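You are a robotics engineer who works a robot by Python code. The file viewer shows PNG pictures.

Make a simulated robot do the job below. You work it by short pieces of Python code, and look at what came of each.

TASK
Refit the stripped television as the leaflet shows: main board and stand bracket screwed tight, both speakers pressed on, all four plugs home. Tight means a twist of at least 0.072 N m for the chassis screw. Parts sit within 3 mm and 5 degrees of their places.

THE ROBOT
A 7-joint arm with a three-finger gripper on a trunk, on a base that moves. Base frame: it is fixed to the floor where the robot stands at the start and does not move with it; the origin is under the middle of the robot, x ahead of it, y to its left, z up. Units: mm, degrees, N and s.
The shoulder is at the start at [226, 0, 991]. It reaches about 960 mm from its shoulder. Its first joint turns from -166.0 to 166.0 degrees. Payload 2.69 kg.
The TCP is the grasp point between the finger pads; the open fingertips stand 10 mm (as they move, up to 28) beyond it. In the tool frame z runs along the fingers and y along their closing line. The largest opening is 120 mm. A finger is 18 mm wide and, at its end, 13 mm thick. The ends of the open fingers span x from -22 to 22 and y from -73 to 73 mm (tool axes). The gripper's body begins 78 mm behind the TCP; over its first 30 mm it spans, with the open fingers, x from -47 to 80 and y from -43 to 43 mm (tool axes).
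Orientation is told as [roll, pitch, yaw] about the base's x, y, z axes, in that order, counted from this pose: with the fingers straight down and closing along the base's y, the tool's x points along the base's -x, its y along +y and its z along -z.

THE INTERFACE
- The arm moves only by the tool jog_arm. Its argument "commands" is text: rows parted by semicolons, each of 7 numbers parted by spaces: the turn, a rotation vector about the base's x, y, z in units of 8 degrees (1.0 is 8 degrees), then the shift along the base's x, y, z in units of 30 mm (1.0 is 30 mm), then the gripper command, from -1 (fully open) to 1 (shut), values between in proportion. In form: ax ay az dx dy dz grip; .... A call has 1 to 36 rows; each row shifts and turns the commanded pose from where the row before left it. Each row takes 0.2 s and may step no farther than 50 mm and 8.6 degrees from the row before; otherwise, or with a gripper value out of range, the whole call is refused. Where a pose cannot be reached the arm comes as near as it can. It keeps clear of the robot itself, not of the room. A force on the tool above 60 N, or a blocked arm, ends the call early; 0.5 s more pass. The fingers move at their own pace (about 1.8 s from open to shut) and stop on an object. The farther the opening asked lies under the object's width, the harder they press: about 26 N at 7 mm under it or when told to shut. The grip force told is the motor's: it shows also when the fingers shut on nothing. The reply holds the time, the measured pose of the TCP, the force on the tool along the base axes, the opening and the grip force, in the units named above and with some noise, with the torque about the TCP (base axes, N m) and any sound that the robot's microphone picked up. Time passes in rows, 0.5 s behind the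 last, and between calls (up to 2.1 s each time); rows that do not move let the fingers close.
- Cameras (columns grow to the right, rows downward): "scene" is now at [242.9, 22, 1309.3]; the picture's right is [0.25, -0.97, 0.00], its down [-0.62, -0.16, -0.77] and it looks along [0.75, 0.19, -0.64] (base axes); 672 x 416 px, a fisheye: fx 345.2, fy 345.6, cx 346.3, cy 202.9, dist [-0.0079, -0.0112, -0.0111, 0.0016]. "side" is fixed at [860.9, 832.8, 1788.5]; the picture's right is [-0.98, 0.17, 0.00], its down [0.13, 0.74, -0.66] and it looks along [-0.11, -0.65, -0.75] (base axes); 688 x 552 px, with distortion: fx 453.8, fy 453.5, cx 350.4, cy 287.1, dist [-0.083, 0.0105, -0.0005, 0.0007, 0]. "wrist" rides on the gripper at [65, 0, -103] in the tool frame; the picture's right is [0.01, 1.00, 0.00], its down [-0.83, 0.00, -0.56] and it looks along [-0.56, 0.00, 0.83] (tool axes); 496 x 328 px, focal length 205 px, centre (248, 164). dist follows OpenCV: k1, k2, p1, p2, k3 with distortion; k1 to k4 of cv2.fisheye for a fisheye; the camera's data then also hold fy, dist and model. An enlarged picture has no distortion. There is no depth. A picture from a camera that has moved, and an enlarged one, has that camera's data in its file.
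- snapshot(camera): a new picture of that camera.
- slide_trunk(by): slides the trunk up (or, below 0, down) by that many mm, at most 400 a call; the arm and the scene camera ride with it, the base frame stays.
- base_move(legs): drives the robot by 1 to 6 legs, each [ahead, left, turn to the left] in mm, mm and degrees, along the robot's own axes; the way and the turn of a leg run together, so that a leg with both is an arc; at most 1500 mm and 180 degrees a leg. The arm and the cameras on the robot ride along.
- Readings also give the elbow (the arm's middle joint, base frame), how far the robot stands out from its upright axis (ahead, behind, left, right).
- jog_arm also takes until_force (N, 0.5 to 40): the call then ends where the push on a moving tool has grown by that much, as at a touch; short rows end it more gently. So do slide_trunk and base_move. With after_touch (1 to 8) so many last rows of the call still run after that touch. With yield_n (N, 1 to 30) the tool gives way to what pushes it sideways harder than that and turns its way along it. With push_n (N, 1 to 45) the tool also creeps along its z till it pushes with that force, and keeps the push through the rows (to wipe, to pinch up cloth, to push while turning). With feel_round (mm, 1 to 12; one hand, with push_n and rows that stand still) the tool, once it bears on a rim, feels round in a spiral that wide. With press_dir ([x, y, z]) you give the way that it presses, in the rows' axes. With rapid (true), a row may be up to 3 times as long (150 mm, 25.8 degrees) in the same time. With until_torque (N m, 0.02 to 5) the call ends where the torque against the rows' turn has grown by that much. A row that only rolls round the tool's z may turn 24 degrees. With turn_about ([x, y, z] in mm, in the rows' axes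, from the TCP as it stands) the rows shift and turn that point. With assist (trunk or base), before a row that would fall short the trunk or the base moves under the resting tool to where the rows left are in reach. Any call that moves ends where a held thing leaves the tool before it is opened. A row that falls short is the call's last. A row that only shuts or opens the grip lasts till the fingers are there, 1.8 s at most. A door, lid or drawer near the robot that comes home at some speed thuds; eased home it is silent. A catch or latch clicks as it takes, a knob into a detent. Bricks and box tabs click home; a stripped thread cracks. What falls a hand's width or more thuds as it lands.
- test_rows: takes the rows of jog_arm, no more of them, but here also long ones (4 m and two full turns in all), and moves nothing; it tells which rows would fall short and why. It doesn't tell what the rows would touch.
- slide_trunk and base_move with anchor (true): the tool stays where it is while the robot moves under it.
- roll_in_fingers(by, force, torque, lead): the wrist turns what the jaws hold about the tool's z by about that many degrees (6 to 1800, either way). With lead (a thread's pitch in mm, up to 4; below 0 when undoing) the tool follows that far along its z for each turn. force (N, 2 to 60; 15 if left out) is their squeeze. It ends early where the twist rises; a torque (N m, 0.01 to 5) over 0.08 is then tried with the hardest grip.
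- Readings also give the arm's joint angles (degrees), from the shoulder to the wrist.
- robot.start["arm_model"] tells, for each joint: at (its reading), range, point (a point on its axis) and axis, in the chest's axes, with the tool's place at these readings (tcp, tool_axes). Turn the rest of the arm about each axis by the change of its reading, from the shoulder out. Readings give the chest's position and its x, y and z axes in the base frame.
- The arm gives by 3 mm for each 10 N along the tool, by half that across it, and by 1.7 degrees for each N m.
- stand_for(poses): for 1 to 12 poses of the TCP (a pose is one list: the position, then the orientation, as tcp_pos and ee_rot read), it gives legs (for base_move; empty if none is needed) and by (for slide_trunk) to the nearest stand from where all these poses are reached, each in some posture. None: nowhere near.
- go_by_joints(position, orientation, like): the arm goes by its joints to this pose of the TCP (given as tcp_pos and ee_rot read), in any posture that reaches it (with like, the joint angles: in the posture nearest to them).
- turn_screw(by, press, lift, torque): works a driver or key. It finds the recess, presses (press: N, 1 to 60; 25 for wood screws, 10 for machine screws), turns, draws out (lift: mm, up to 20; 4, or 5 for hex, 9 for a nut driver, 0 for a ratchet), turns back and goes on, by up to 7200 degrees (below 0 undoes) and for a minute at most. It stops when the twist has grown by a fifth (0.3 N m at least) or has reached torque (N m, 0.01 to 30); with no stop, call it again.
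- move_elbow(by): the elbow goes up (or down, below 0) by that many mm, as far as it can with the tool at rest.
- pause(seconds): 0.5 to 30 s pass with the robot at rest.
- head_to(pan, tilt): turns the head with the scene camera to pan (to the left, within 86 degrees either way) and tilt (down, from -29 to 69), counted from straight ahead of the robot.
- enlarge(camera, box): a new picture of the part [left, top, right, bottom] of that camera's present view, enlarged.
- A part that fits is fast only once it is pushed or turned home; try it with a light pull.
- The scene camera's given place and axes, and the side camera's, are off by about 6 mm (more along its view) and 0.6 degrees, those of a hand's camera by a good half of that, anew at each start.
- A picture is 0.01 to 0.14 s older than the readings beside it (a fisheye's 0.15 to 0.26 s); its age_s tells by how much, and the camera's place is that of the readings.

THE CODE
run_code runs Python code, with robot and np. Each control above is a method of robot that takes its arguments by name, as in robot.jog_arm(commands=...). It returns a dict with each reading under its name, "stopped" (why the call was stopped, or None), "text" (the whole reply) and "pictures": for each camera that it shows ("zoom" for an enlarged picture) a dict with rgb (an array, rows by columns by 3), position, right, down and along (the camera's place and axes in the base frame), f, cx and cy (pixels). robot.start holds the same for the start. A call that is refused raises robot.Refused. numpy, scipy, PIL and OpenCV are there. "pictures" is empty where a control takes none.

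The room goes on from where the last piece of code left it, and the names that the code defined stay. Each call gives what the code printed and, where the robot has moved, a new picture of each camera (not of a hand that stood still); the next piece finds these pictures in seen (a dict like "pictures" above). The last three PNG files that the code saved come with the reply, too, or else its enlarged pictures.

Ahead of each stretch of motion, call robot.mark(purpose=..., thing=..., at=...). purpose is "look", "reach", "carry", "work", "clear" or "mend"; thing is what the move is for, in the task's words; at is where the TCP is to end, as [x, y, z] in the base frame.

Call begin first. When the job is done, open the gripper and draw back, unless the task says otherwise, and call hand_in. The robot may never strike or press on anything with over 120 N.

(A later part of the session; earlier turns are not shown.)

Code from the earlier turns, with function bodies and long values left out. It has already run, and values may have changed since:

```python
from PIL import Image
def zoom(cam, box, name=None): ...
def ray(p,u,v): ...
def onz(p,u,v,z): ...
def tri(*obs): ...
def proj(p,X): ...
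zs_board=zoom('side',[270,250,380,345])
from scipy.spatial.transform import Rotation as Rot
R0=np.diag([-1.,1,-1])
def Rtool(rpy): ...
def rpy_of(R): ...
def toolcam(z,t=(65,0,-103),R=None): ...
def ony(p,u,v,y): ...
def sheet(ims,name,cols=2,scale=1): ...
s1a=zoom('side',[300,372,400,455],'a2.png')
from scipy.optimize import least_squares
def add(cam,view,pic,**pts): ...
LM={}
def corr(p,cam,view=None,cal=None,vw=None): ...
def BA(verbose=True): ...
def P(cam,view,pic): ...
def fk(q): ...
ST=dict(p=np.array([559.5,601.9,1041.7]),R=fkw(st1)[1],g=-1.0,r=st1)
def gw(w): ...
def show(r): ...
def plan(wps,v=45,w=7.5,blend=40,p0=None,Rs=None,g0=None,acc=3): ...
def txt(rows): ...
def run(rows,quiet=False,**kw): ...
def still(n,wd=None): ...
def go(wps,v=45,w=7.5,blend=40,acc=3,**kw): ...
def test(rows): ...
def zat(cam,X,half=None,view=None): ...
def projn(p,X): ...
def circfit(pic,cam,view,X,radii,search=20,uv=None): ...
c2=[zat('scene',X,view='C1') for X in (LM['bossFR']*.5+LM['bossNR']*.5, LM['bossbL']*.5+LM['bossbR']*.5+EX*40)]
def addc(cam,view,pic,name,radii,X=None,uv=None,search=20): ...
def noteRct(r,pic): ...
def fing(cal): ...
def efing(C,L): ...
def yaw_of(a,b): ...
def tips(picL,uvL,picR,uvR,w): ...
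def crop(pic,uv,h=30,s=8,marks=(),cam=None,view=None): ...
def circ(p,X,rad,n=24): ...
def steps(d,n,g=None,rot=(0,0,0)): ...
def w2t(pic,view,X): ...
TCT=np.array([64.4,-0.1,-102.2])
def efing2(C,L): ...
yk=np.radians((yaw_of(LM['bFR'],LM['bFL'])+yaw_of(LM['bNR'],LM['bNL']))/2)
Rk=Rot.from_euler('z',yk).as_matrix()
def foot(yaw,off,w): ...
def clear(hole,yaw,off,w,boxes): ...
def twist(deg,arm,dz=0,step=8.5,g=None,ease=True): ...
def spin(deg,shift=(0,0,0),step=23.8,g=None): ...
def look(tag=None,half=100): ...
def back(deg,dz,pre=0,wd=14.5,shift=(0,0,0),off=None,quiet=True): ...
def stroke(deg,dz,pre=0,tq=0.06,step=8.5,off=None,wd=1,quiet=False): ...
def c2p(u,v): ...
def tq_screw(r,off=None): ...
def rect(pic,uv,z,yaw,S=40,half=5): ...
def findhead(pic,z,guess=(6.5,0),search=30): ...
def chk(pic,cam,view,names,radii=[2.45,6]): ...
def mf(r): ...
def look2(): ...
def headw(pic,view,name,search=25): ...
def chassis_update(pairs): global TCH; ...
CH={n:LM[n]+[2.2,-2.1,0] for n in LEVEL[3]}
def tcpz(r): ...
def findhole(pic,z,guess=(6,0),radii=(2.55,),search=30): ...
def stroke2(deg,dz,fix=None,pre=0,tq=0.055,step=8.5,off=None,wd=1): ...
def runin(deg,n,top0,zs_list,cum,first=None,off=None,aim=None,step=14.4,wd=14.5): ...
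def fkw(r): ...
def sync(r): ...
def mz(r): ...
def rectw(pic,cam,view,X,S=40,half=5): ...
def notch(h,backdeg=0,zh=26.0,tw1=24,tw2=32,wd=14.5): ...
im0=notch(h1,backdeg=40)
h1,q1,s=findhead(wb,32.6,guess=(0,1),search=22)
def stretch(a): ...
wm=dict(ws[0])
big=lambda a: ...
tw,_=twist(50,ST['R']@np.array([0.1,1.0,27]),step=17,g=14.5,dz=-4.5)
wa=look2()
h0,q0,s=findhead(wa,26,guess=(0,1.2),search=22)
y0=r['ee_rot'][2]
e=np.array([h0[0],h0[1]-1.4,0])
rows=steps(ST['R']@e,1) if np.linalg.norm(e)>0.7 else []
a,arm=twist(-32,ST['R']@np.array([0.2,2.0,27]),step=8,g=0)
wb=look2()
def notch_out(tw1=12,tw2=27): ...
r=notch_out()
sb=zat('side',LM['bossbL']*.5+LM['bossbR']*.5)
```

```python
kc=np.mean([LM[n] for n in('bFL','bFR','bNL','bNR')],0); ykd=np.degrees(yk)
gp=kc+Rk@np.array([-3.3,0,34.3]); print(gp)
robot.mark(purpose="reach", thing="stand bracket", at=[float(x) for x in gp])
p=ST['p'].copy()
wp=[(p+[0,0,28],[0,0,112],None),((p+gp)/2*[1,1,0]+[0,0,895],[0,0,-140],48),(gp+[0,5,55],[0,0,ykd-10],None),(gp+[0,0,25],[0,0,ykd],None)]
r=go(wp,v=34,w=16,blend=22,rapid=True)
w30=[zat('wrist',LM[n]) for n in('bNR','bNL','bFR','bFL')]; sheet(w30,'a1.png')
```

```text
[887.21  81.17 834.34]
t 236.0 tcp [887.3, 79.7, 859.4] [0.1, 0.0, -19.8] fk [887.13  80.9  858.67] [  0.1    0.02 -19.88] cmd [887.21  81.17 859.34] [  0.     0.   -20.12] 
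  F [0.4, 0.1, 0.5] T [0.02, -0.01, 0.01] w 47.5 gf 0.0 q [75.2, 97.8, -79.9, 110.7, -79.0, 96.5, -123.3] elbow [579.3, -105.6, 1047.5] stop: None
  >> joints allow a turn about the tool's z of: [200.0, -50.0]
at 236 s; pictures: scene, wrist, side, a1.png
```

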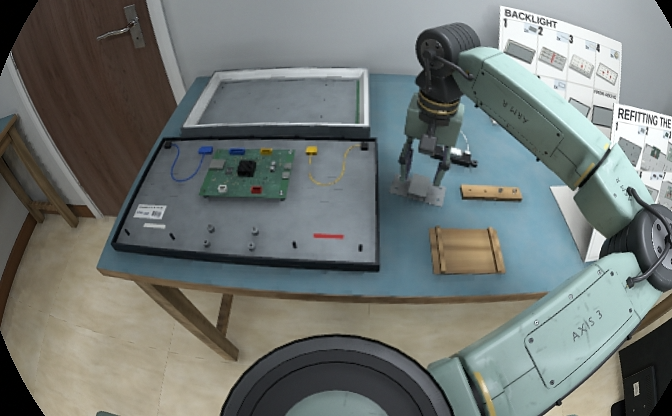

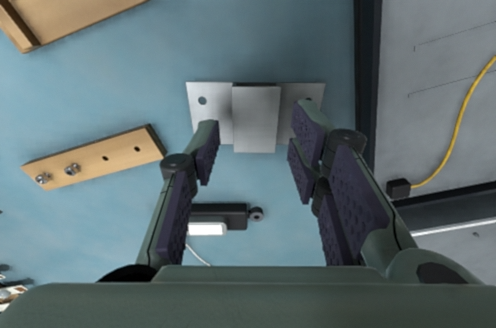

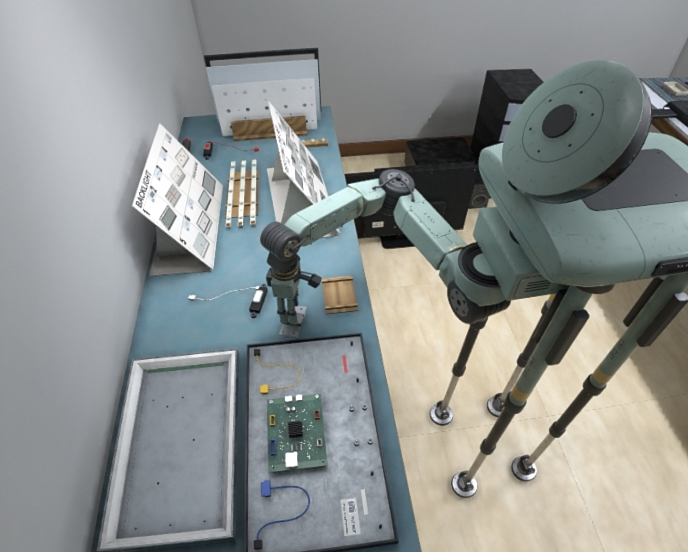

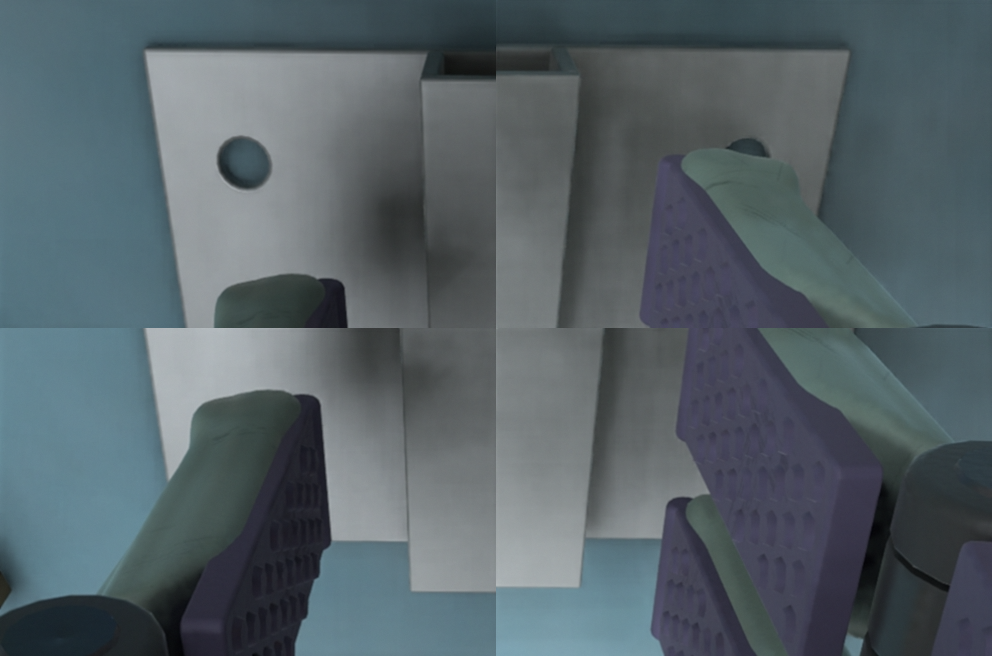

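```python
def T(pic): return corr(toolcam(pic,TCT),'wrist')
z=mz(r)-800
print(onz(T(w30[0]),244.5,162.5,z),[onz(T(w),*uv,z-14) for w,uv in [(w30[0],(422,80)),(w30[1],(84,76)),(w30[2],(411,263)),(w30[3],(85,259))]])
hc=np.mean([onz(T(w),*uv,z-14) for w,uv in [(w30[0],(422,80)),(w30[1],(84,76)),(w30[2],(411,263)),(w30[3],(85,259))]],0)
d=ST['R']@np.array([hc[0],hc[1],24.3]); print(hc,d); assert np.linalg.norm(d[:2])<4
r=run(plan([(ST['p']+d,None,None)],v=10,acc=2)+still(1,24))
w31=[zoom('wrist',[145,80,227,134]),zoom('wrist',[280,80,362,134])]; 
c31=zat('scene',kc,half=(32,32)); sheet(w31+[c31],'a1.png',cols=2)
sc2=zat('side',CH['bossFR']*.5+CH['bossNR']*.5,half=(32,26)); sheet([rectw(sc2,'side','S',CH[n]+[0,0,5.2]) for n in('bossFR','bossNR')],'a2.png')
```

```text
[ 12.41 -40.17  58.82] [array([ 25.88, -15.93,  44.82]), array([25.75, 17.4 , 44.82]), array([-25.43, -16.32,  44.82]), array([-25.6 ,  17.29,  44.82])]
[ 0.15  0.61 44.82] [  0.07   0.63 -24.3 ]
t 237.7 tcp [887.0, 81.6, 835.3] [0.2, 0.1, -20.1] fk [887.23  81.59 834.44] [  0.07   0.02 -19.93] cmd [887.28  81.79 835.04] [  0.     0.   -20.12] 
  F [-1.2, 1.4, 0.0] T [-0.08, -0.02, -0.03] w 34.0 gf 26.1 q [75.3, 96.1, -82.3, 111.7, -81.4, 94.8, -122.9] elbow [578.7, -106.9, 1034.3] stop: None
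  >> joints allow a turn about the tool's z of: [250.0, -50.0]
at 238 s; pictures: scene, wrist, side, a1.png, a2.png
```

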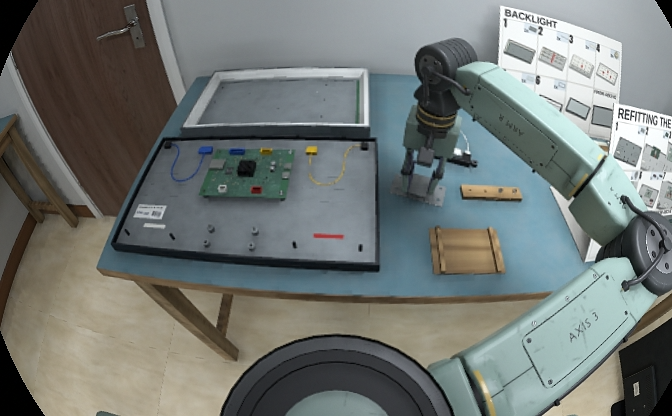

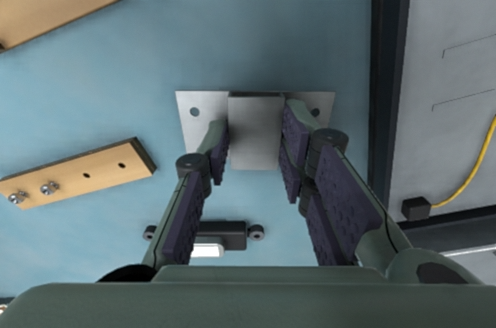

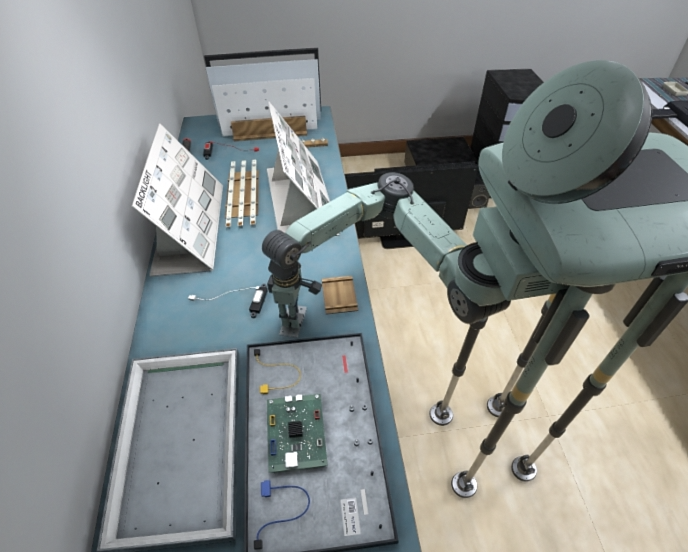

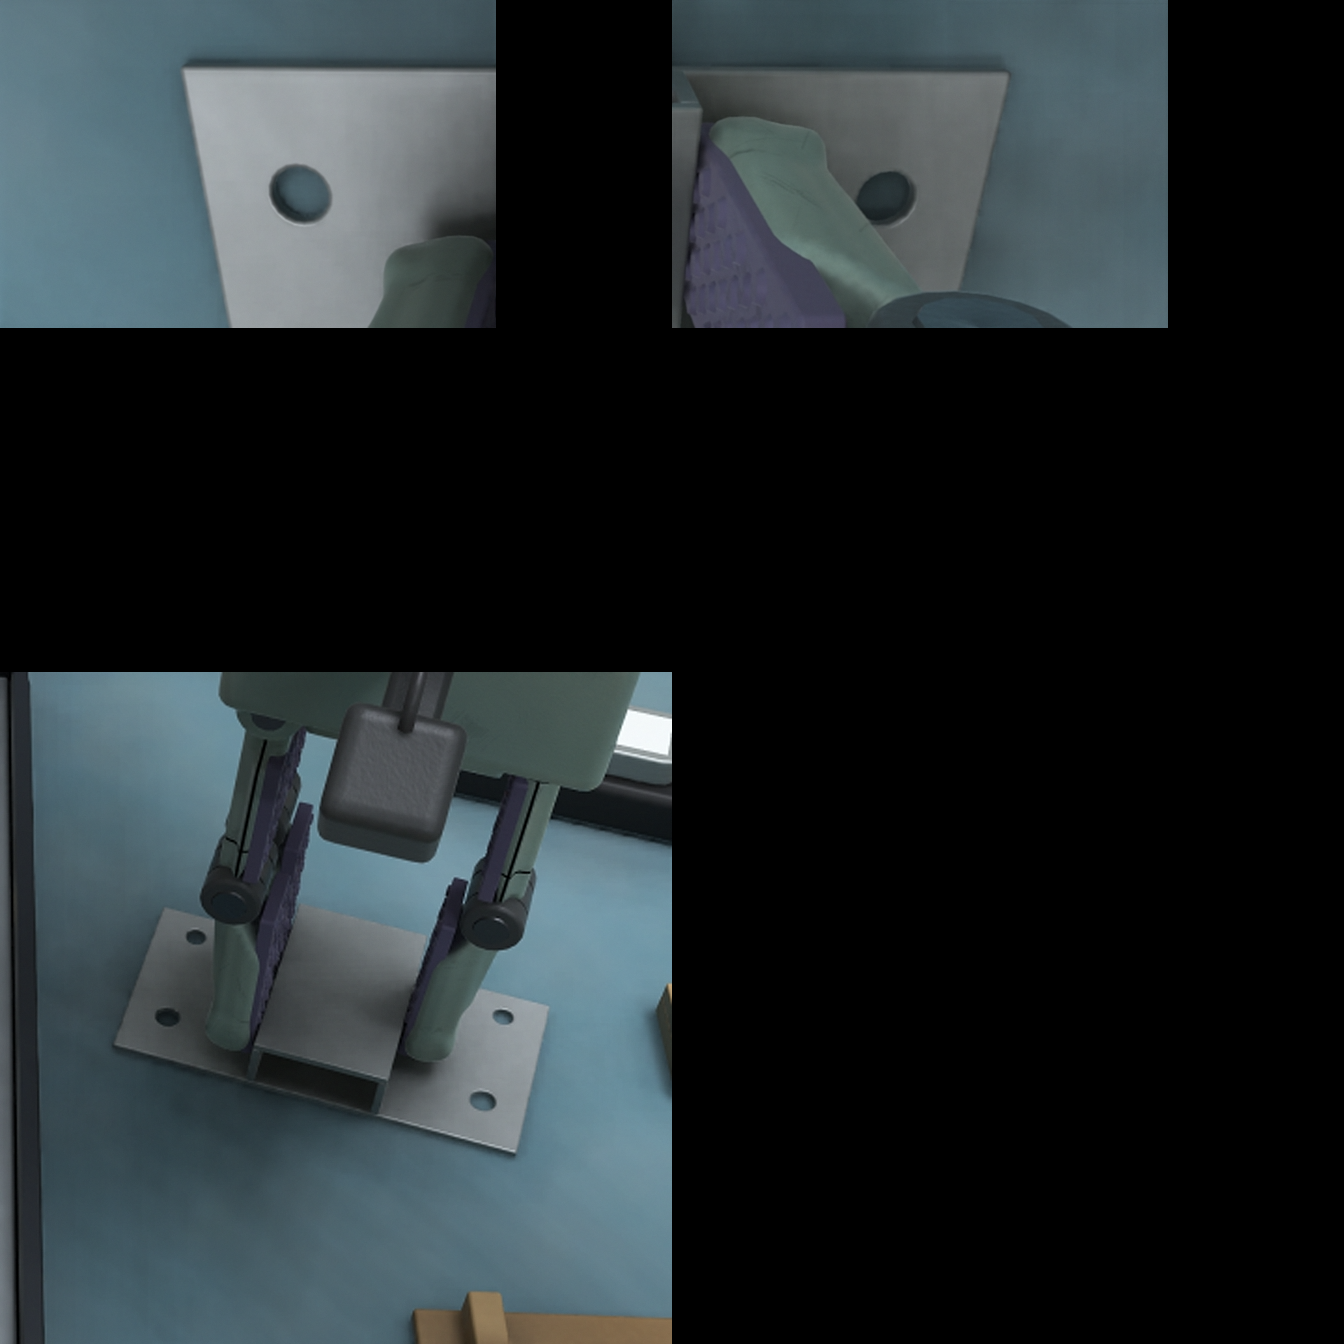

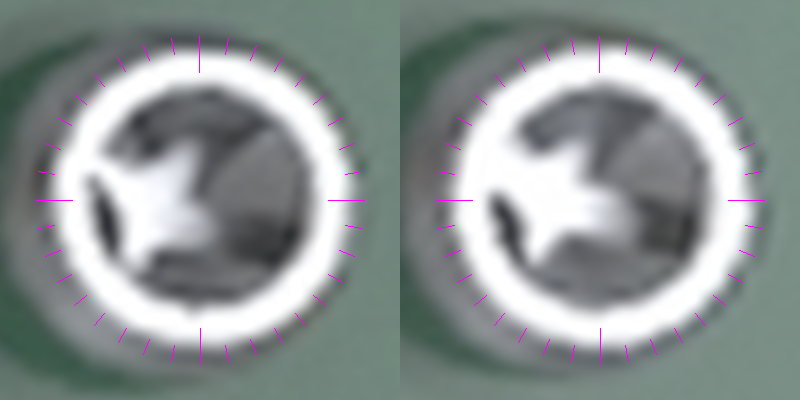

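```python
for z in (33.5,34.5,35.5): 
    a=onz(T(w31[0]),301,194.5,z); b=onz(T(w31[1]),215,198,z); print(z,a,b,np.linalg.norm(a-b))
a=onz(T(w31[0]),301,194.5,34.5); b=onz(T(w31[1]),215,198,34.5)
ych=np.mean([yaw_of(CH['bossbR'],CH['bossbL']),yaw_of(CH['pinbR'],CH['pinbL']),yaw_of(CH['bossNR'],CH['pinNL']),yaw_of(CH['bossFR'],CH['pinFL'])]); yin=yaw_of(R0@a,R0@b); print(ych,yin)
Rn=Rtool([0,0,ych-yin*0.5-0.1]); tgt=(CH['bossbL']+CH['bossbR'])/2+[0,0,1.5]-Rn@((a+b)/2); print(tgt)
robot.mark(purpose="carry", thing="stand bracket", at=[float(x) for x in tgt])
r=go([(ST['p']+[0,0,60],None,None),([tgt[0],tgt[1],905],Rn,None),(tgt+[0,0,13],None,None)],v=32,blend=28)
w32=[zoom('wrist',[145,80,227,134]),zoom('wrist',[280,80,362,134])]
s32=zat('side',(CH['bossbL']+CH['pinbR'])/2,half=(36,29)); c32=zat('scene',(CH['bossbL']+CH['pinbR'])/2,half=(40,40))
sheet(w32+[s32,c32],'a1.png',cols=2)
```

```text
33.5 [ 12.41 -40.48  33.5 ] [12.29 40.34 33.5 ] 80.81246805909933
34.5 [ 12.06 -40.75  34.5 ] [11.93 40.67 34.5 ] 81.41980853542736
35.5 [ 11.7  -41.02  35.5 ] [11.58 41.01 35.5 ] 82.02714901175537
-2.8544380776123806 -0.08559651677393347
[762.81 415.37 860.98]
t 241.3 tcp [763.7, 414.9, 874.9] [-0.2, -0.1, -2.9] fk [762.04 414.98 871.84] [-0.16 -0.01 -2.76] cmd [762.81 415.37 873.98] [ 0.    0.   -2.91] 
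  F [-1.6, 0.2, -1.3] T [0.02, 0.0, -0.02] w 34.0 gf 25.6 q [36.1, 105.5, -77.2, 128.5, -70.0, 90.2, -83.1] elbow [755.2, 54.4, 1096.6] stop: None
  >> joints allow a turn about the tool's z of: [260.0, -90.0]
at 241 s; pictures: scene, wrist, side, a1.png
```

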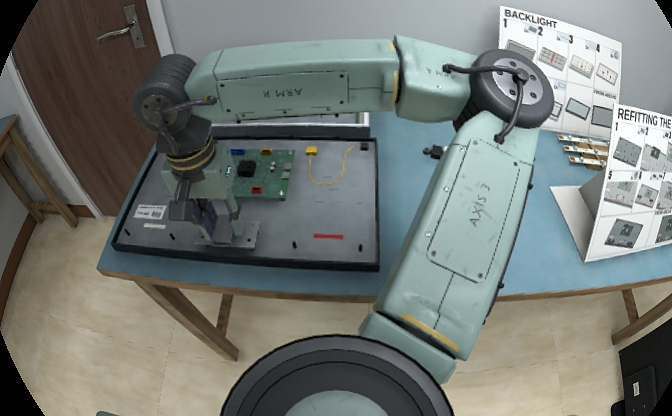

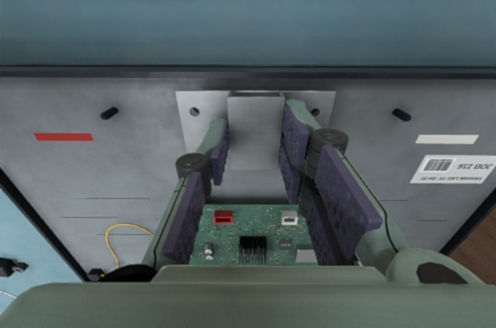

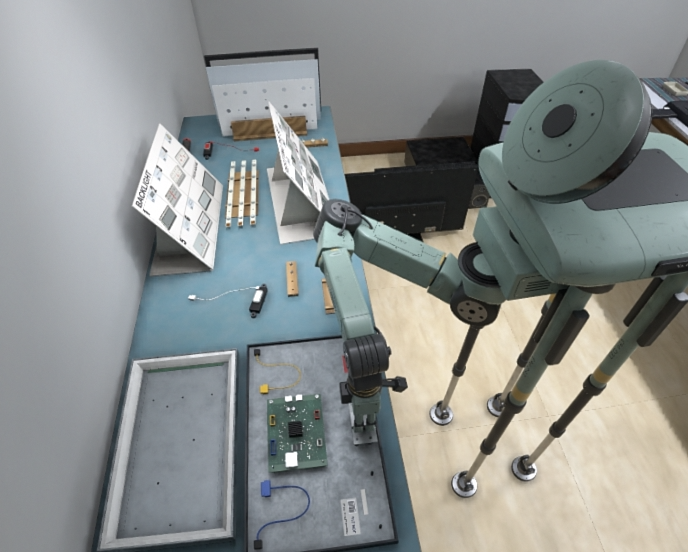

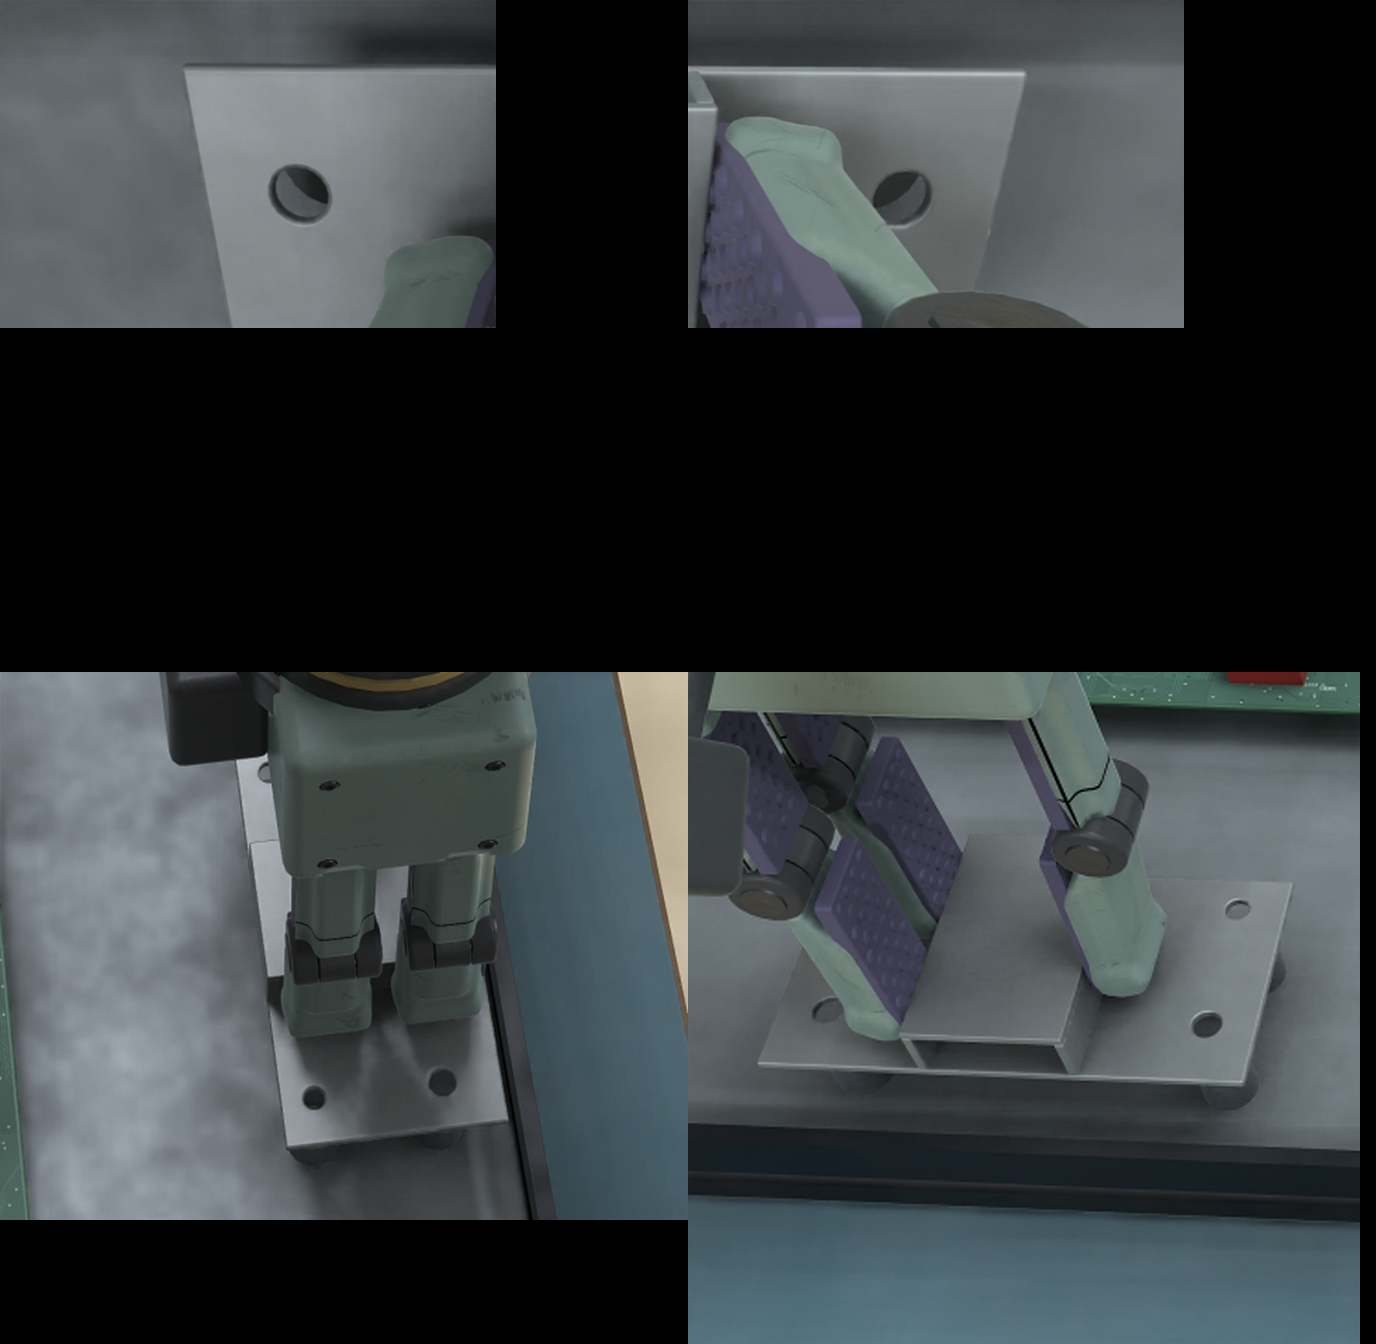

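```python
ps=P('side','S',s32); pc=P('scene',None,c32)
for z in (837.5,838.5): print(z,onz(ps,442.5,410,z)-CH['bossbL'],onz(ps,314,425.5,z)-CH['pinbL'],'scene',onz(pc,519,352.5,z)-CH['bossbR'],onz(pc,550,237,z)-CH['pinbR'])
a=onz(T(w31[0]),301,194.5,35.2); b=onz(T(w31[1]),215,198,35.2)
for z in (47,48,49):
    A=[onz(T(w32[0]),*uv,z) for uv in [(281,172),(299,193),(325,205)]]; B=[onz(T(w32[1]),*uv,z) for uv in [(190,203),(212,193),(231,176)]]
    f=lambda d:[np.linalg.norm((x-a)[:2]-d)-6 for x in A]+[np.linalg.norm((x-b)[:2]-d)-6 for x in B]
    s=least_squares(f,[0,0]); print(z,'boss minus hole, tool',s.x,np.round(s.fun,2))
```

```text
837.5 [-0.61 -1.06 12.52] [-0.09 -1.09 12.53] scene [ 2.65  0.47 12.51] [ 3.02  0.21 12.52]
838.5 [-0.49 -0.67 13.52] [-0.01 -0.7  13.53] scene [ 2.03  0.14 13.51] [ 2.33 -0.11 13.52]
47 boss minus hole, tool [ 0.95 -0.04] [-0.3   0.    0.47 -0.11 -0.26 -0.07]
48 boss minus hole, tool [ 0.42 -0.03] [-0.1   0.03  0.32 -0.22 -0.21  0.16]
49 boss minus hole, tool [-0.12 -0.  ] [ 0.12  0.07  0.18 -0.32 -0.13  0.39]
at 241 s; pictures: none, as the robot has not moved
```

```python
r=run(steps([0,0.3,-2.5],1)+steps([0,0,-12],8),until_force=4)
w33=[zoom('wrist',[145,80,227,134]),zoom('wrist',[280,80,362,134])]
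s33=zat('side',(CH['bossbL']+CH['pinbR'])/2,half=(36,29))
sheet(w33+[s33['rgb'][200:528,150:646]],'a1.png',cols=3)
```

```text
t 243.9 tcp [762.3, 414.9, 861.4] [-0.2, -0.1, -2.9] fk [762.61 414.91 860.04] [-0.18 -0.08 -2.79] cmd [762.81 415.67 859.48] [ 0.    0.   -2.91] 
  F [0.1, -0.2, -1.6] T [-0.01, 0.01, 0.03] w 34.0 gf 26.3 q [36.0, 104.8, -78.8, 129.1, -71.6, 89.3, -82.8] elbow [755.9, 57.9, 1094.2] stop: stopped in row 9: the force on the tool changed by as much as was asked; the commanded pose now lies on the row's line, as far along as the tool got
  >> joints allow a turn about the tool's z of: [260.0, -90.0]
  >> stopped in row 9: the force on the tool changed by as much as was asked; the commanded pose now lies on the row's line, as far along as the tool got
at 244 s; pictures: scene, wrist, side, a1.png
```

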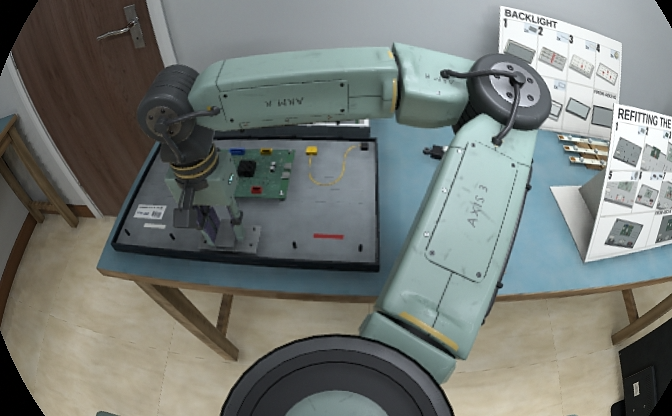

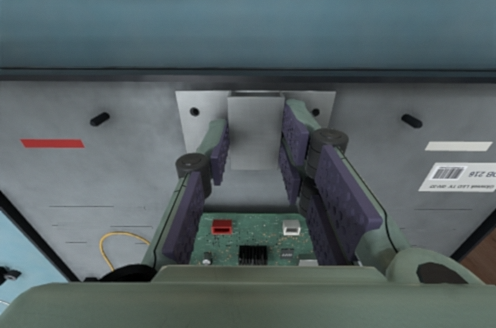

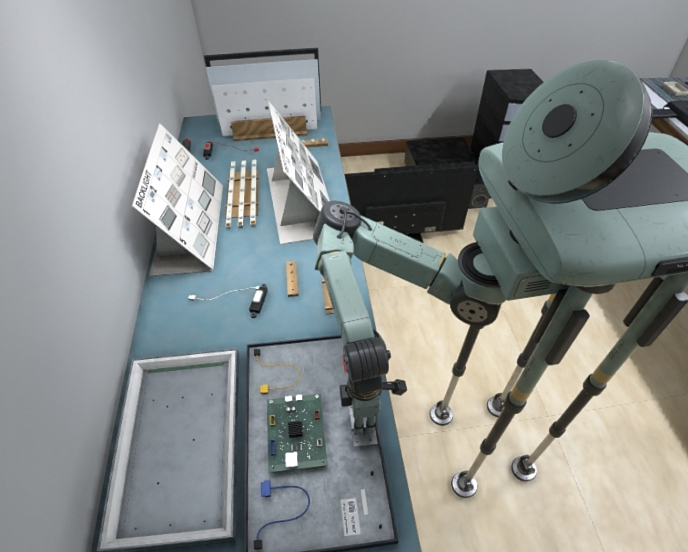

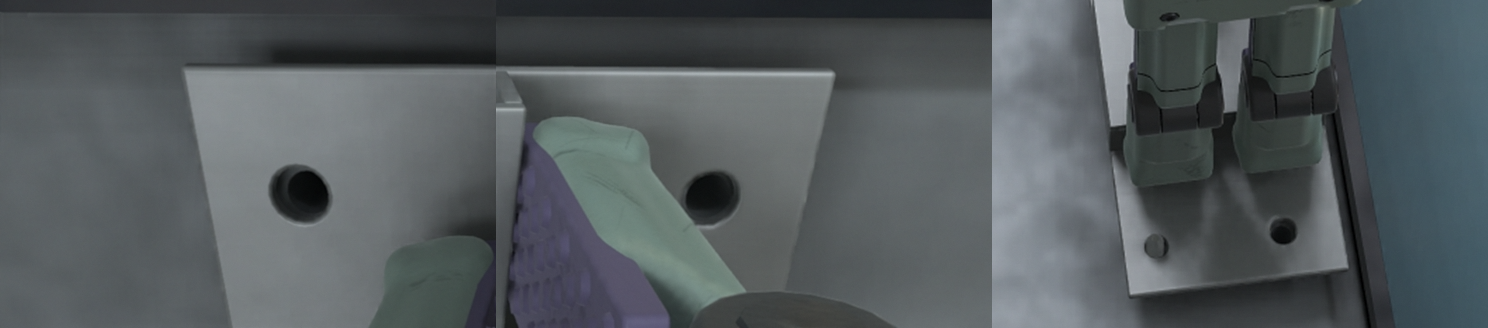

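```python
pegs={'pegR1':[749,305,830],'pegR2':[744,199,830],'pegW2':[759,527,830],'pegW1':[764,633,830]}
w34=[zat('wrist',pegs['pegR1']),zat('wrist',pegs['pegW2']),zoom('wrist',[205,205,310,250])]
c34=[zat('scene',[735,185,822],half=(24,24)),zat('scene',pegs['pegR1'],half=(24,24))]
s34=[zat('side',[735,185,822],half=(28,22)),zat('side',[760,580,825],half=(50,40))]
sheet([c34[0],s34[0],c34[1],s34[1]],'a1.png'); sheet(w34,'a2.png',cols=3)
```

```text
at 244 s; pictures: a1.png, a2.png
```

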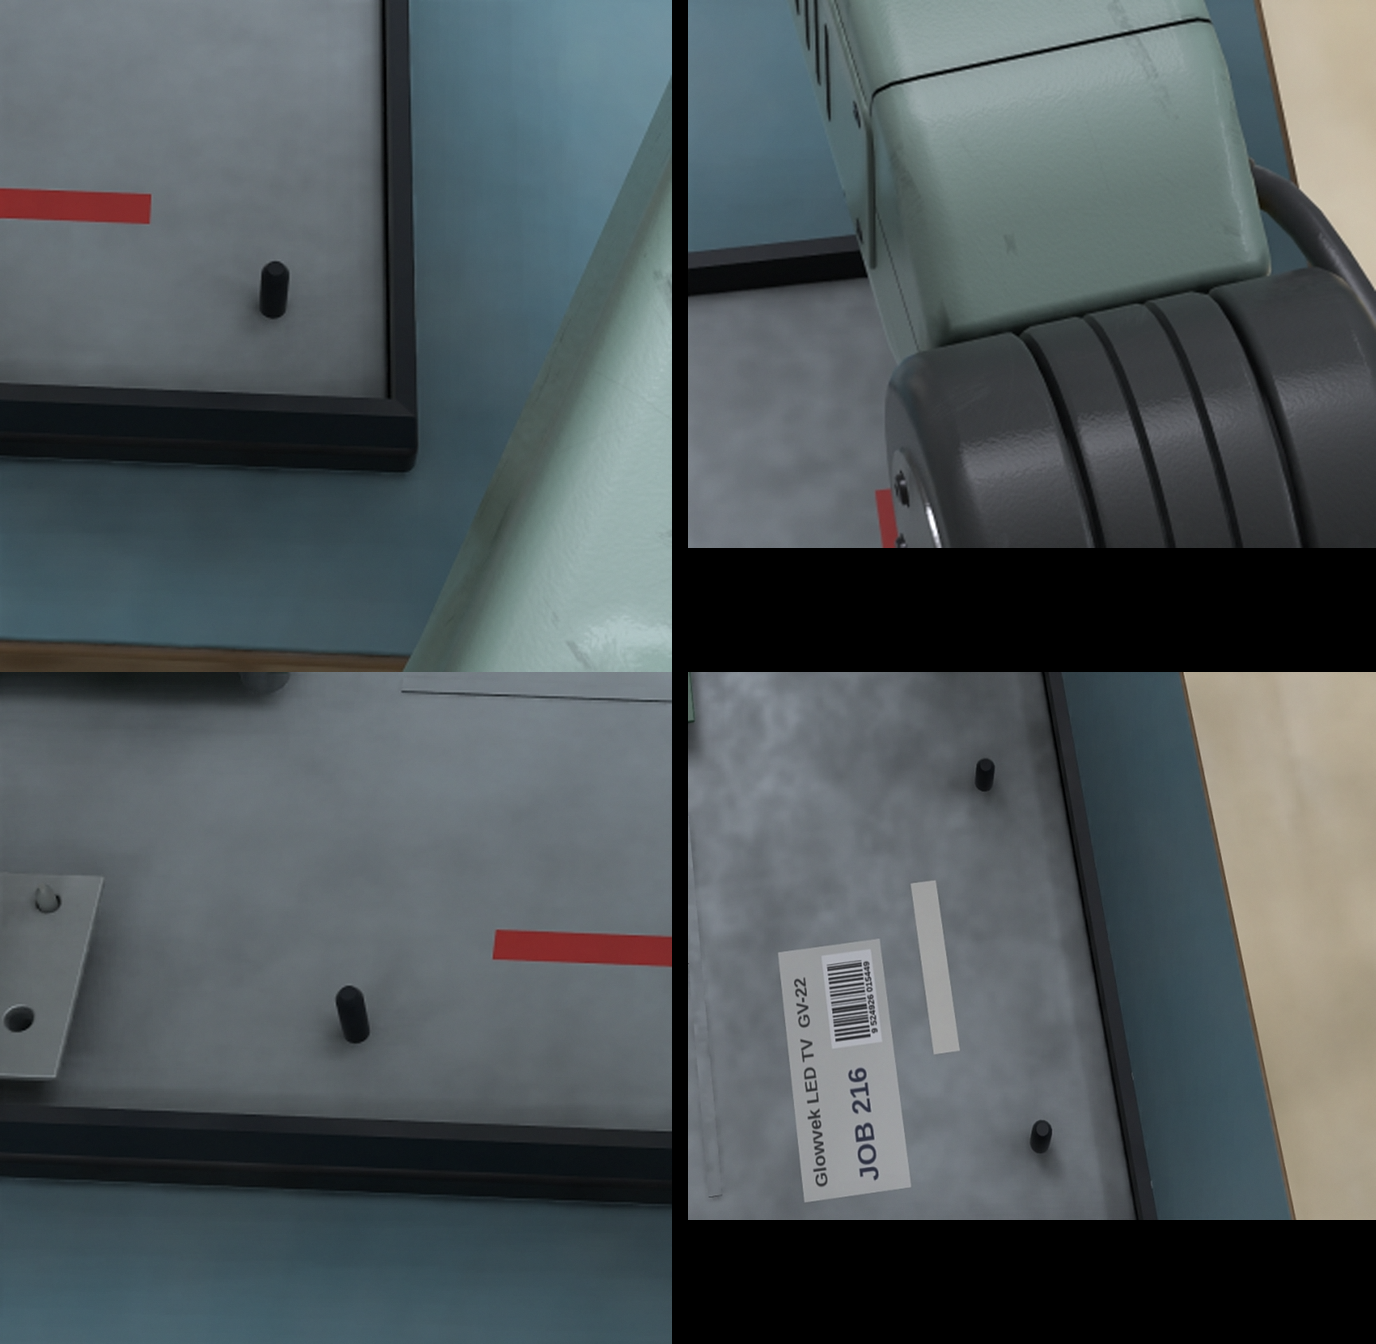

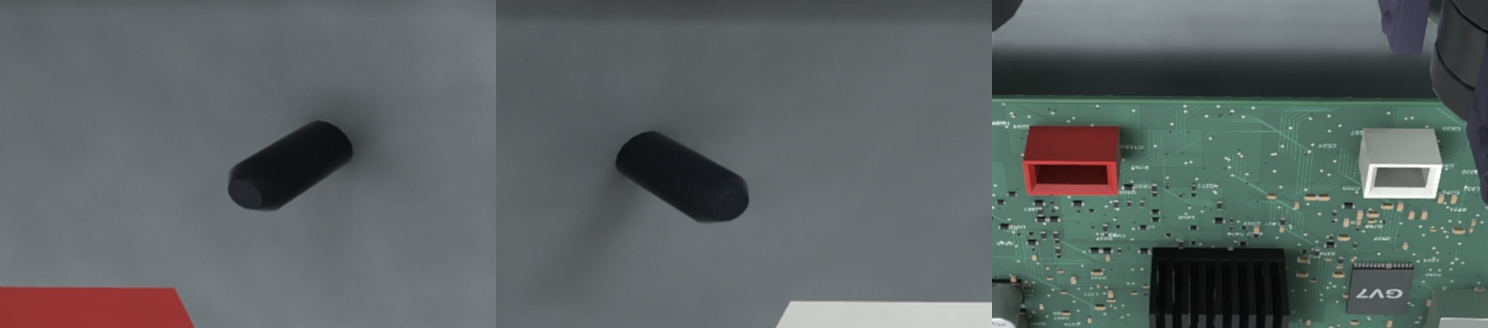

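```python
print('rim',tri((P('side','S',zs_board),561,480),(P('scene','C2',c2[2]),633,440)),tri((P('side','S',zs_board),552,489),(P('scene','C2',c2[2]),610,425)))
def inch(X): 
    Rz=Rot.from_euler('z',ych,degrees=True).as_matrix(); return Rz.T@(np.array(X)-(CH['bossbL']+CH['bossbR'])/2)
def fromch(x):
    Rz=Rot.from_euler('z',ych,degrees=True).as_matrix(); return Rz@np.array(x,float)+(CH['bossbL']+CH['bossbR'])/2
print('rim in chassis',inch(TCH(tri((P('side','S',zs_board),552,489),(P('scene','C2',c2[2]),610,425))[0])))
X=tri((P('side','S',s1a),400,45.5),(P('scene','C2',c2[2]),113,300.5)); print('R1',inch(TCH(X[0])),X[1])
X=tri((P('side','S',zs_board),503.5,531.5),(P('scene','C2',c2[2]),517,315.5)); print('R2',inch(TCH(X[0])),X[1])
X=tri((P('side','S',s34[1]),298,91.5),(P('wrist',None,w34[1]),236,204)); print('W2',inch(X[0]),X[1])
for z in (830,831): print(z,inch(onz(P('side','S',s34[1]),298,91.5,z)),inch(onz(P('side','S',s34[1]),355,453.5,z)),inch(onz(P('wrist',None,w34[0]),245,194,z)),inch(onz(P('wrist',None,w34[1]),236,204,z)))
print('floor',[inch(onz(P('wrist',None,w34[0]),326,145,z)) for z in(814,815,816)],[inch(onz(P('wrist',None,w34[1]),146,154,z)) for z in(814,815,816)])
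HB=np.array([[-29.4,-17,0],[22.7,17,0]])
for yaw in range(90,-270,-10):
    out=[]
    for h,offs in (([-15,-41],[(6.8,9),(-6.8,9)]),([-15,41],[(6.8,9),(-6.8,9)])):
        PB=np.array([[13,h[1]-2,0],[17,h[1]+2,0]])
        out+=[clear(np.array(h),yaw,o,w,[HB,PB]) for o,w in offs]+[clear(np.array(h),yaw,0,5,[HB,PB])]
    print(yaw,np.round(out,1))
```

```text
rim (array([713.9 , 170.9 , 821.98]), [0.24, 0.24]) (array([718.53, 176.02, 822.42]), [0.47, 0.47])
rim in chassis [ -18.87 -243.08   -2.56]
R1 [   6.99 -112.29    6.04] [0.24, 0.24]
R2 [   7.   -218.14    5.92] [0.17, 0.17]
W2 [  6.82 111.15   5.41] [0.14, 0.14]
830 [  6.65 111.08   5.02] [  6.41 216.77   5.02] [   7.25 -113.38    5.02] [  7.12 111.45   5.02]
831 [  6.74 111.4    6.02] [  6.51 216.98   6.02] [   6.83 -112.55    6.02] [  6.7  110.57   6.02]
floor [array([   7.4 , -113.6 ,  -10.98]), array([   7.02, -112.86,   -9.98]), array([   6.64, -112.12,   -8.98])] [array([  7.34, 111.44, -10.98]), array([  6.96, 110.66,  -9.98]), array([  6.58, 109.87,  -8.98])]
90 [-4.8  8.8  2.   8.8 -4.8  2. ]
80 [-6.5  6.  -0.4  9.8 -3.6  2.8]
70 [-8.2  3.7 -2.   8.1 -0.3  4.2]
60 [-9.7  2.1 -2.8  5.7  1.6  6.2]
50 [-9.3  1.1 -2.8  4.4  0.6  7.1]
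40 [-7.9  0.8 -2.   4.8  0.4  6.3]
30 [-5.6  1.2 -0.4  7.5  0.9  6.1]
20 [-2.3  2.4  1.9  6.8  2.2  6.4]
10 [1.8 4.1 4.9 6.4 4.  7.2]
0 [2.5 6.5 6.  2.5 6.5 6. ]
-10 [-1.1  3.7  5.3 -1.1  6.4  5.3]
-20 [-1.3  0.4  2.1 -1.3  6.8  3.8]
-30 [-1.3 -2.6 -0.4 -1.3  7.7  1.3]
-40 [-0.7 -5.3 -2.  -0.7  5.4  1.2]
-50 [ 1.1 -9.3 -2.8  0.6  4.8  4.7]
-60 [ 2.1 -9.7 -2.8  1.3  5.8  6.2]
-70 [ 3.7 -9.  -2.  -1.5  8.1  4.2]
-80 [ 6.  -7.4 -0.4 -3.6  9.7  2.8]
-90 [ 8.8 -4.8  2.  -4.8  8.8  2. ]
-100 [ 9.7 -3.6  2.8 -7.4  6.  -0.4]
-110 [ 8.1 -1.5  4.2 -9.   3.7 -2. ]
-120 [ 5.8  1.3  6.2 -9.7  2.1 -2.8]
-130 [ 4.8  0.6  4.7 -9.3  1.1 -2.8]
-140 [ 5.4 -0.7  1.2 -5.3 -0.7 -2. ]
-150 [ 7.7 -1.3  1.3 -2.6 -1.3 -0.4]
-160 [ 6.8 -1.3  3.8  0.4 -1.3  2.1]
-170 [ 6.4 -1.1  5.3  3.7 -1.1  5.3]
-180 [6.5 2.5 6.  6.5 2.5 6. ]
-190 [4.  6.4 7.2 4.1 1.8 4.9]
-200 [ 2.2  6.8  6.4  2.4 -2.3  1.9]
-210 [ 0.9  7.5  6.1  1.2 -5.6 -0.4]
-220 [ 0.4  4.8  6.3  0.8 -7.9 -2. ]
-230 [ 0.6  4.4  7.1  1.1 -9.3 -2.8]
-240 [ 1.6  5.7  6.2  2.1 -9.7 -2.8]
-250 [-0.3  8.1  4.2  3.7 -8.2 -2. ]
-260 [-3.6  9.8  2.8  6.  -6.5 -0.4]
at 244 s; pictures: none, as the robot has not moved
```

```python
def pickscrew(name,yaw,aim,lead_wps,**kw):
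    Rg=Rtool([0,0,yaw]); hov=LM[name]-Rg@np.array([aim+0.5,0,0])+[0,0,24.7+11]
    robot.mark(purpose="reach", thing="chassis screw", at=[float(hov[0]),float(hov[1]),float(hov[2]-11)])
    r=go(lead_wps+[([hov[0],hov[1]+8,892],Rg,17),(hov,None,None)],**kw)
    wa=look(); h0,q0,s=findhead(wa,(mz(r)*2+ST['p'][2])/3-LM[name][2],guess=(aim,0)); print(h0,s)
    d=ST['R']@(h0-np.array([aim,0,24.7])); assert np.linalg.norm(d[:2])<3.2 and -14<d[2]<-8
    r=run(steps([d[0],d[1],-3],1)+steps([0,0,d[2]+3],3),until_force=4,quiet=True)
    wb=look2(); h0,q0,s=findhead(wb,24.7,guess=(aim,0)); print(h0,s,mz(r))
    e=np.array([h0[0]-aim,h0[1],0]); assert np.linalg.norm(e)<2.5 and not r['stopped']
    r=run((steps(ST['R']@e,1) if (abs(e[1])>0.45 or abs(e[0])>0.7) else [])+still(1,1))
    wc=look2(); h1,q1,s=findhead(wc,24.7,guess=(aim,0)); print(h1,s)
    sheet([wa,wb,wc],'a1.png',cols=3); return h1
robot.mark(purpose="clear", thing="stand bracket", at=[762,415,900])
r=run(still(1,46),quiet=True)
h1=pickscrew('s3',-65,6.3,[(ST['p']+[0,0,40],None,None)],v=40,w=8.3,blend=22)
```

```text
t 248.5 tcp [877.1, -90.6, 854.3] [0.2, 0.5, -64.9] fk [877.49 -90.92 852.39] [  0.16   0.53 -64.95] cmd [877.42 -90.64 852.6 ] [  0.   0. -65.] 
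  F [0.4, 0.0, 0.7] T [-0.02, -0.01, 0.03] w 16.8 gf 0.0 q [85.4, 98.3, -83.6, 94.7, -80.6, 95.6, -104.8] elbow [521.6, -123.5, 1049.9] stop: None
  >> joints allow a turn about the tool's z of: [220.0, -60.0]
[ 6.37 -0.26 35.81] 3.4451337387592735
[ 6.34 -0.4  24.7 ] 3.420616272872045 841.0452992430409
t 250.5 tcp [877.5, -91.1, 841.6] [0.2, 0.5, -64.9] fk [877.72 -91.21 840.9 ] [  0.15   0.38 -64.98] cmd [877.16 -90.68 841.49] [  0.   0. -65.] 
  F [0.4, 0.3, 0.0] T [-0.02, -0.02, 0.01] w 8.8 gf 25.5 q [85.5, 97.5, -84.5, 95.2, -81.6, 94.7, -104.6] elbow [520.9, -119.7, 1042.6] stop: None
  >> mean force: [0.07, -0.21, 0.04]
  >> joints allow a turn about the tool's z of: [240.0, -60.0]
[ 6.34 -0.07 24.7 ] 3.5614464440510116
at 251 s; pictures: scene, wrist, side, a1.png
```

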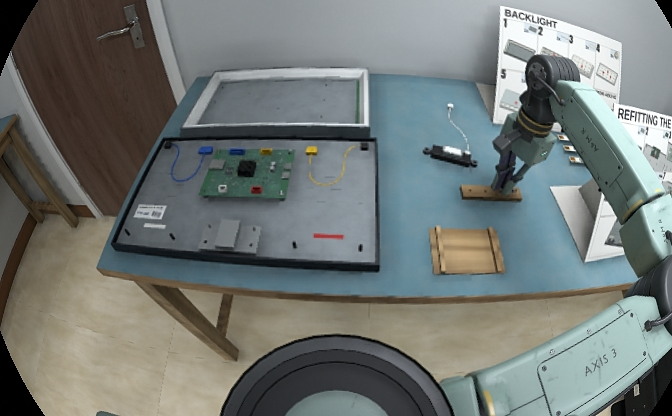

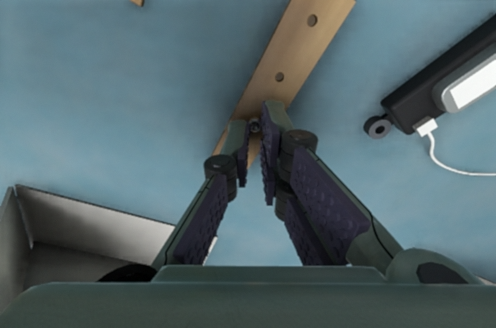

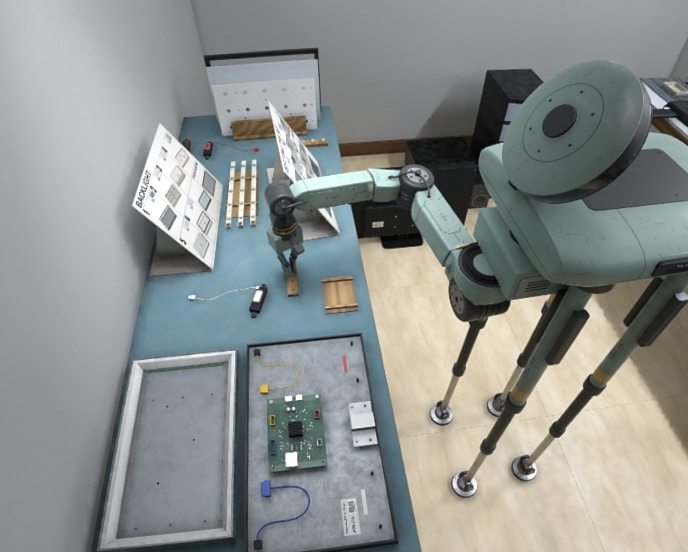

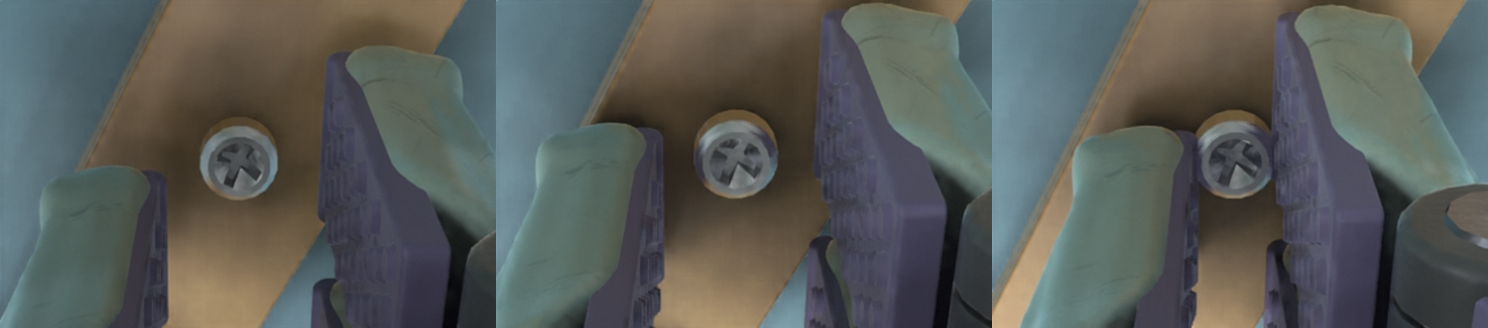

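```python
def carryscrew(boss,yaw,offx,**kw):
    sync(ST['r']); Rn=Rtool([0,0,yaw]); hov=CH[boss]-Rn@np.array([offx,0,0]); hov[2]=872.5
    robot.mark(purpose="carry", thing="chassis screw", at=[float(hov[0]),float(hov[1]),858])
    wp=[(ST['p']+[0,0,48],None,None),([hov[0],hov[1],898],Rn,None),(hov,None,None)]
    r=run(steps([0,0,8],2)+plan(wp,v=36,w=8.3,blend=22,p0=ST['p']+[0,0,8]))
    wa=look() if offx>0 else zoom('wrist',[215,110,297,164]); pt=T(wa); h0,q0,s=findhead(wa,24.5,guess=(offx,0)); print(h0,s)
    zb=(2*mz(r)+ST['p'][2])/3-825.0
    H,qh,s=findhole(wa,zb,guess=(offx,0)); print(zb,H,s)
    c=(245,int(q0[1])-42)
    sheet([crop(wa,c,h=80,s=5,marks=[circ(pt,h0,3.68),circ(pt,h0+[0,0,11.6],2.5),circ(pt,H,2.55)]),crop(wa,c,h=80,s=5)],'a1.png')
    return wa,h0,H
wa,h0,H=carryscrew('bossbR',-65,6.8)
```

```text
t 254.9 tcp [750.8, 370.2, 872.5] [0.1, -0.2, -65.0] fk [750.65 369.53 871.1 ] [  0.05  -0.14 -64.96] cmd [751.61 368.91 872.5 ] [  0.   0. -65.] 
  F [0.1, -0.4, 0.4] T [0.03, 0.02, 0.0] w 8.8 gf 25.5 q [45.2, 105.7, -75.1, 134.1, -68.6, 89.5, -24.2] elbow [725.1, 10.6, 1099.1] stop: None
  >> joints allow a turn about the tool's z of: [200.0, -150.0]
[ 6.38 -0.11 24.5 ] 9.01095167123078
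46.75261701771524 [ 6.2   0.13 46.75] 4.301831712370843
at 255 s; pictures: scene, wrist, side, a1.png
```

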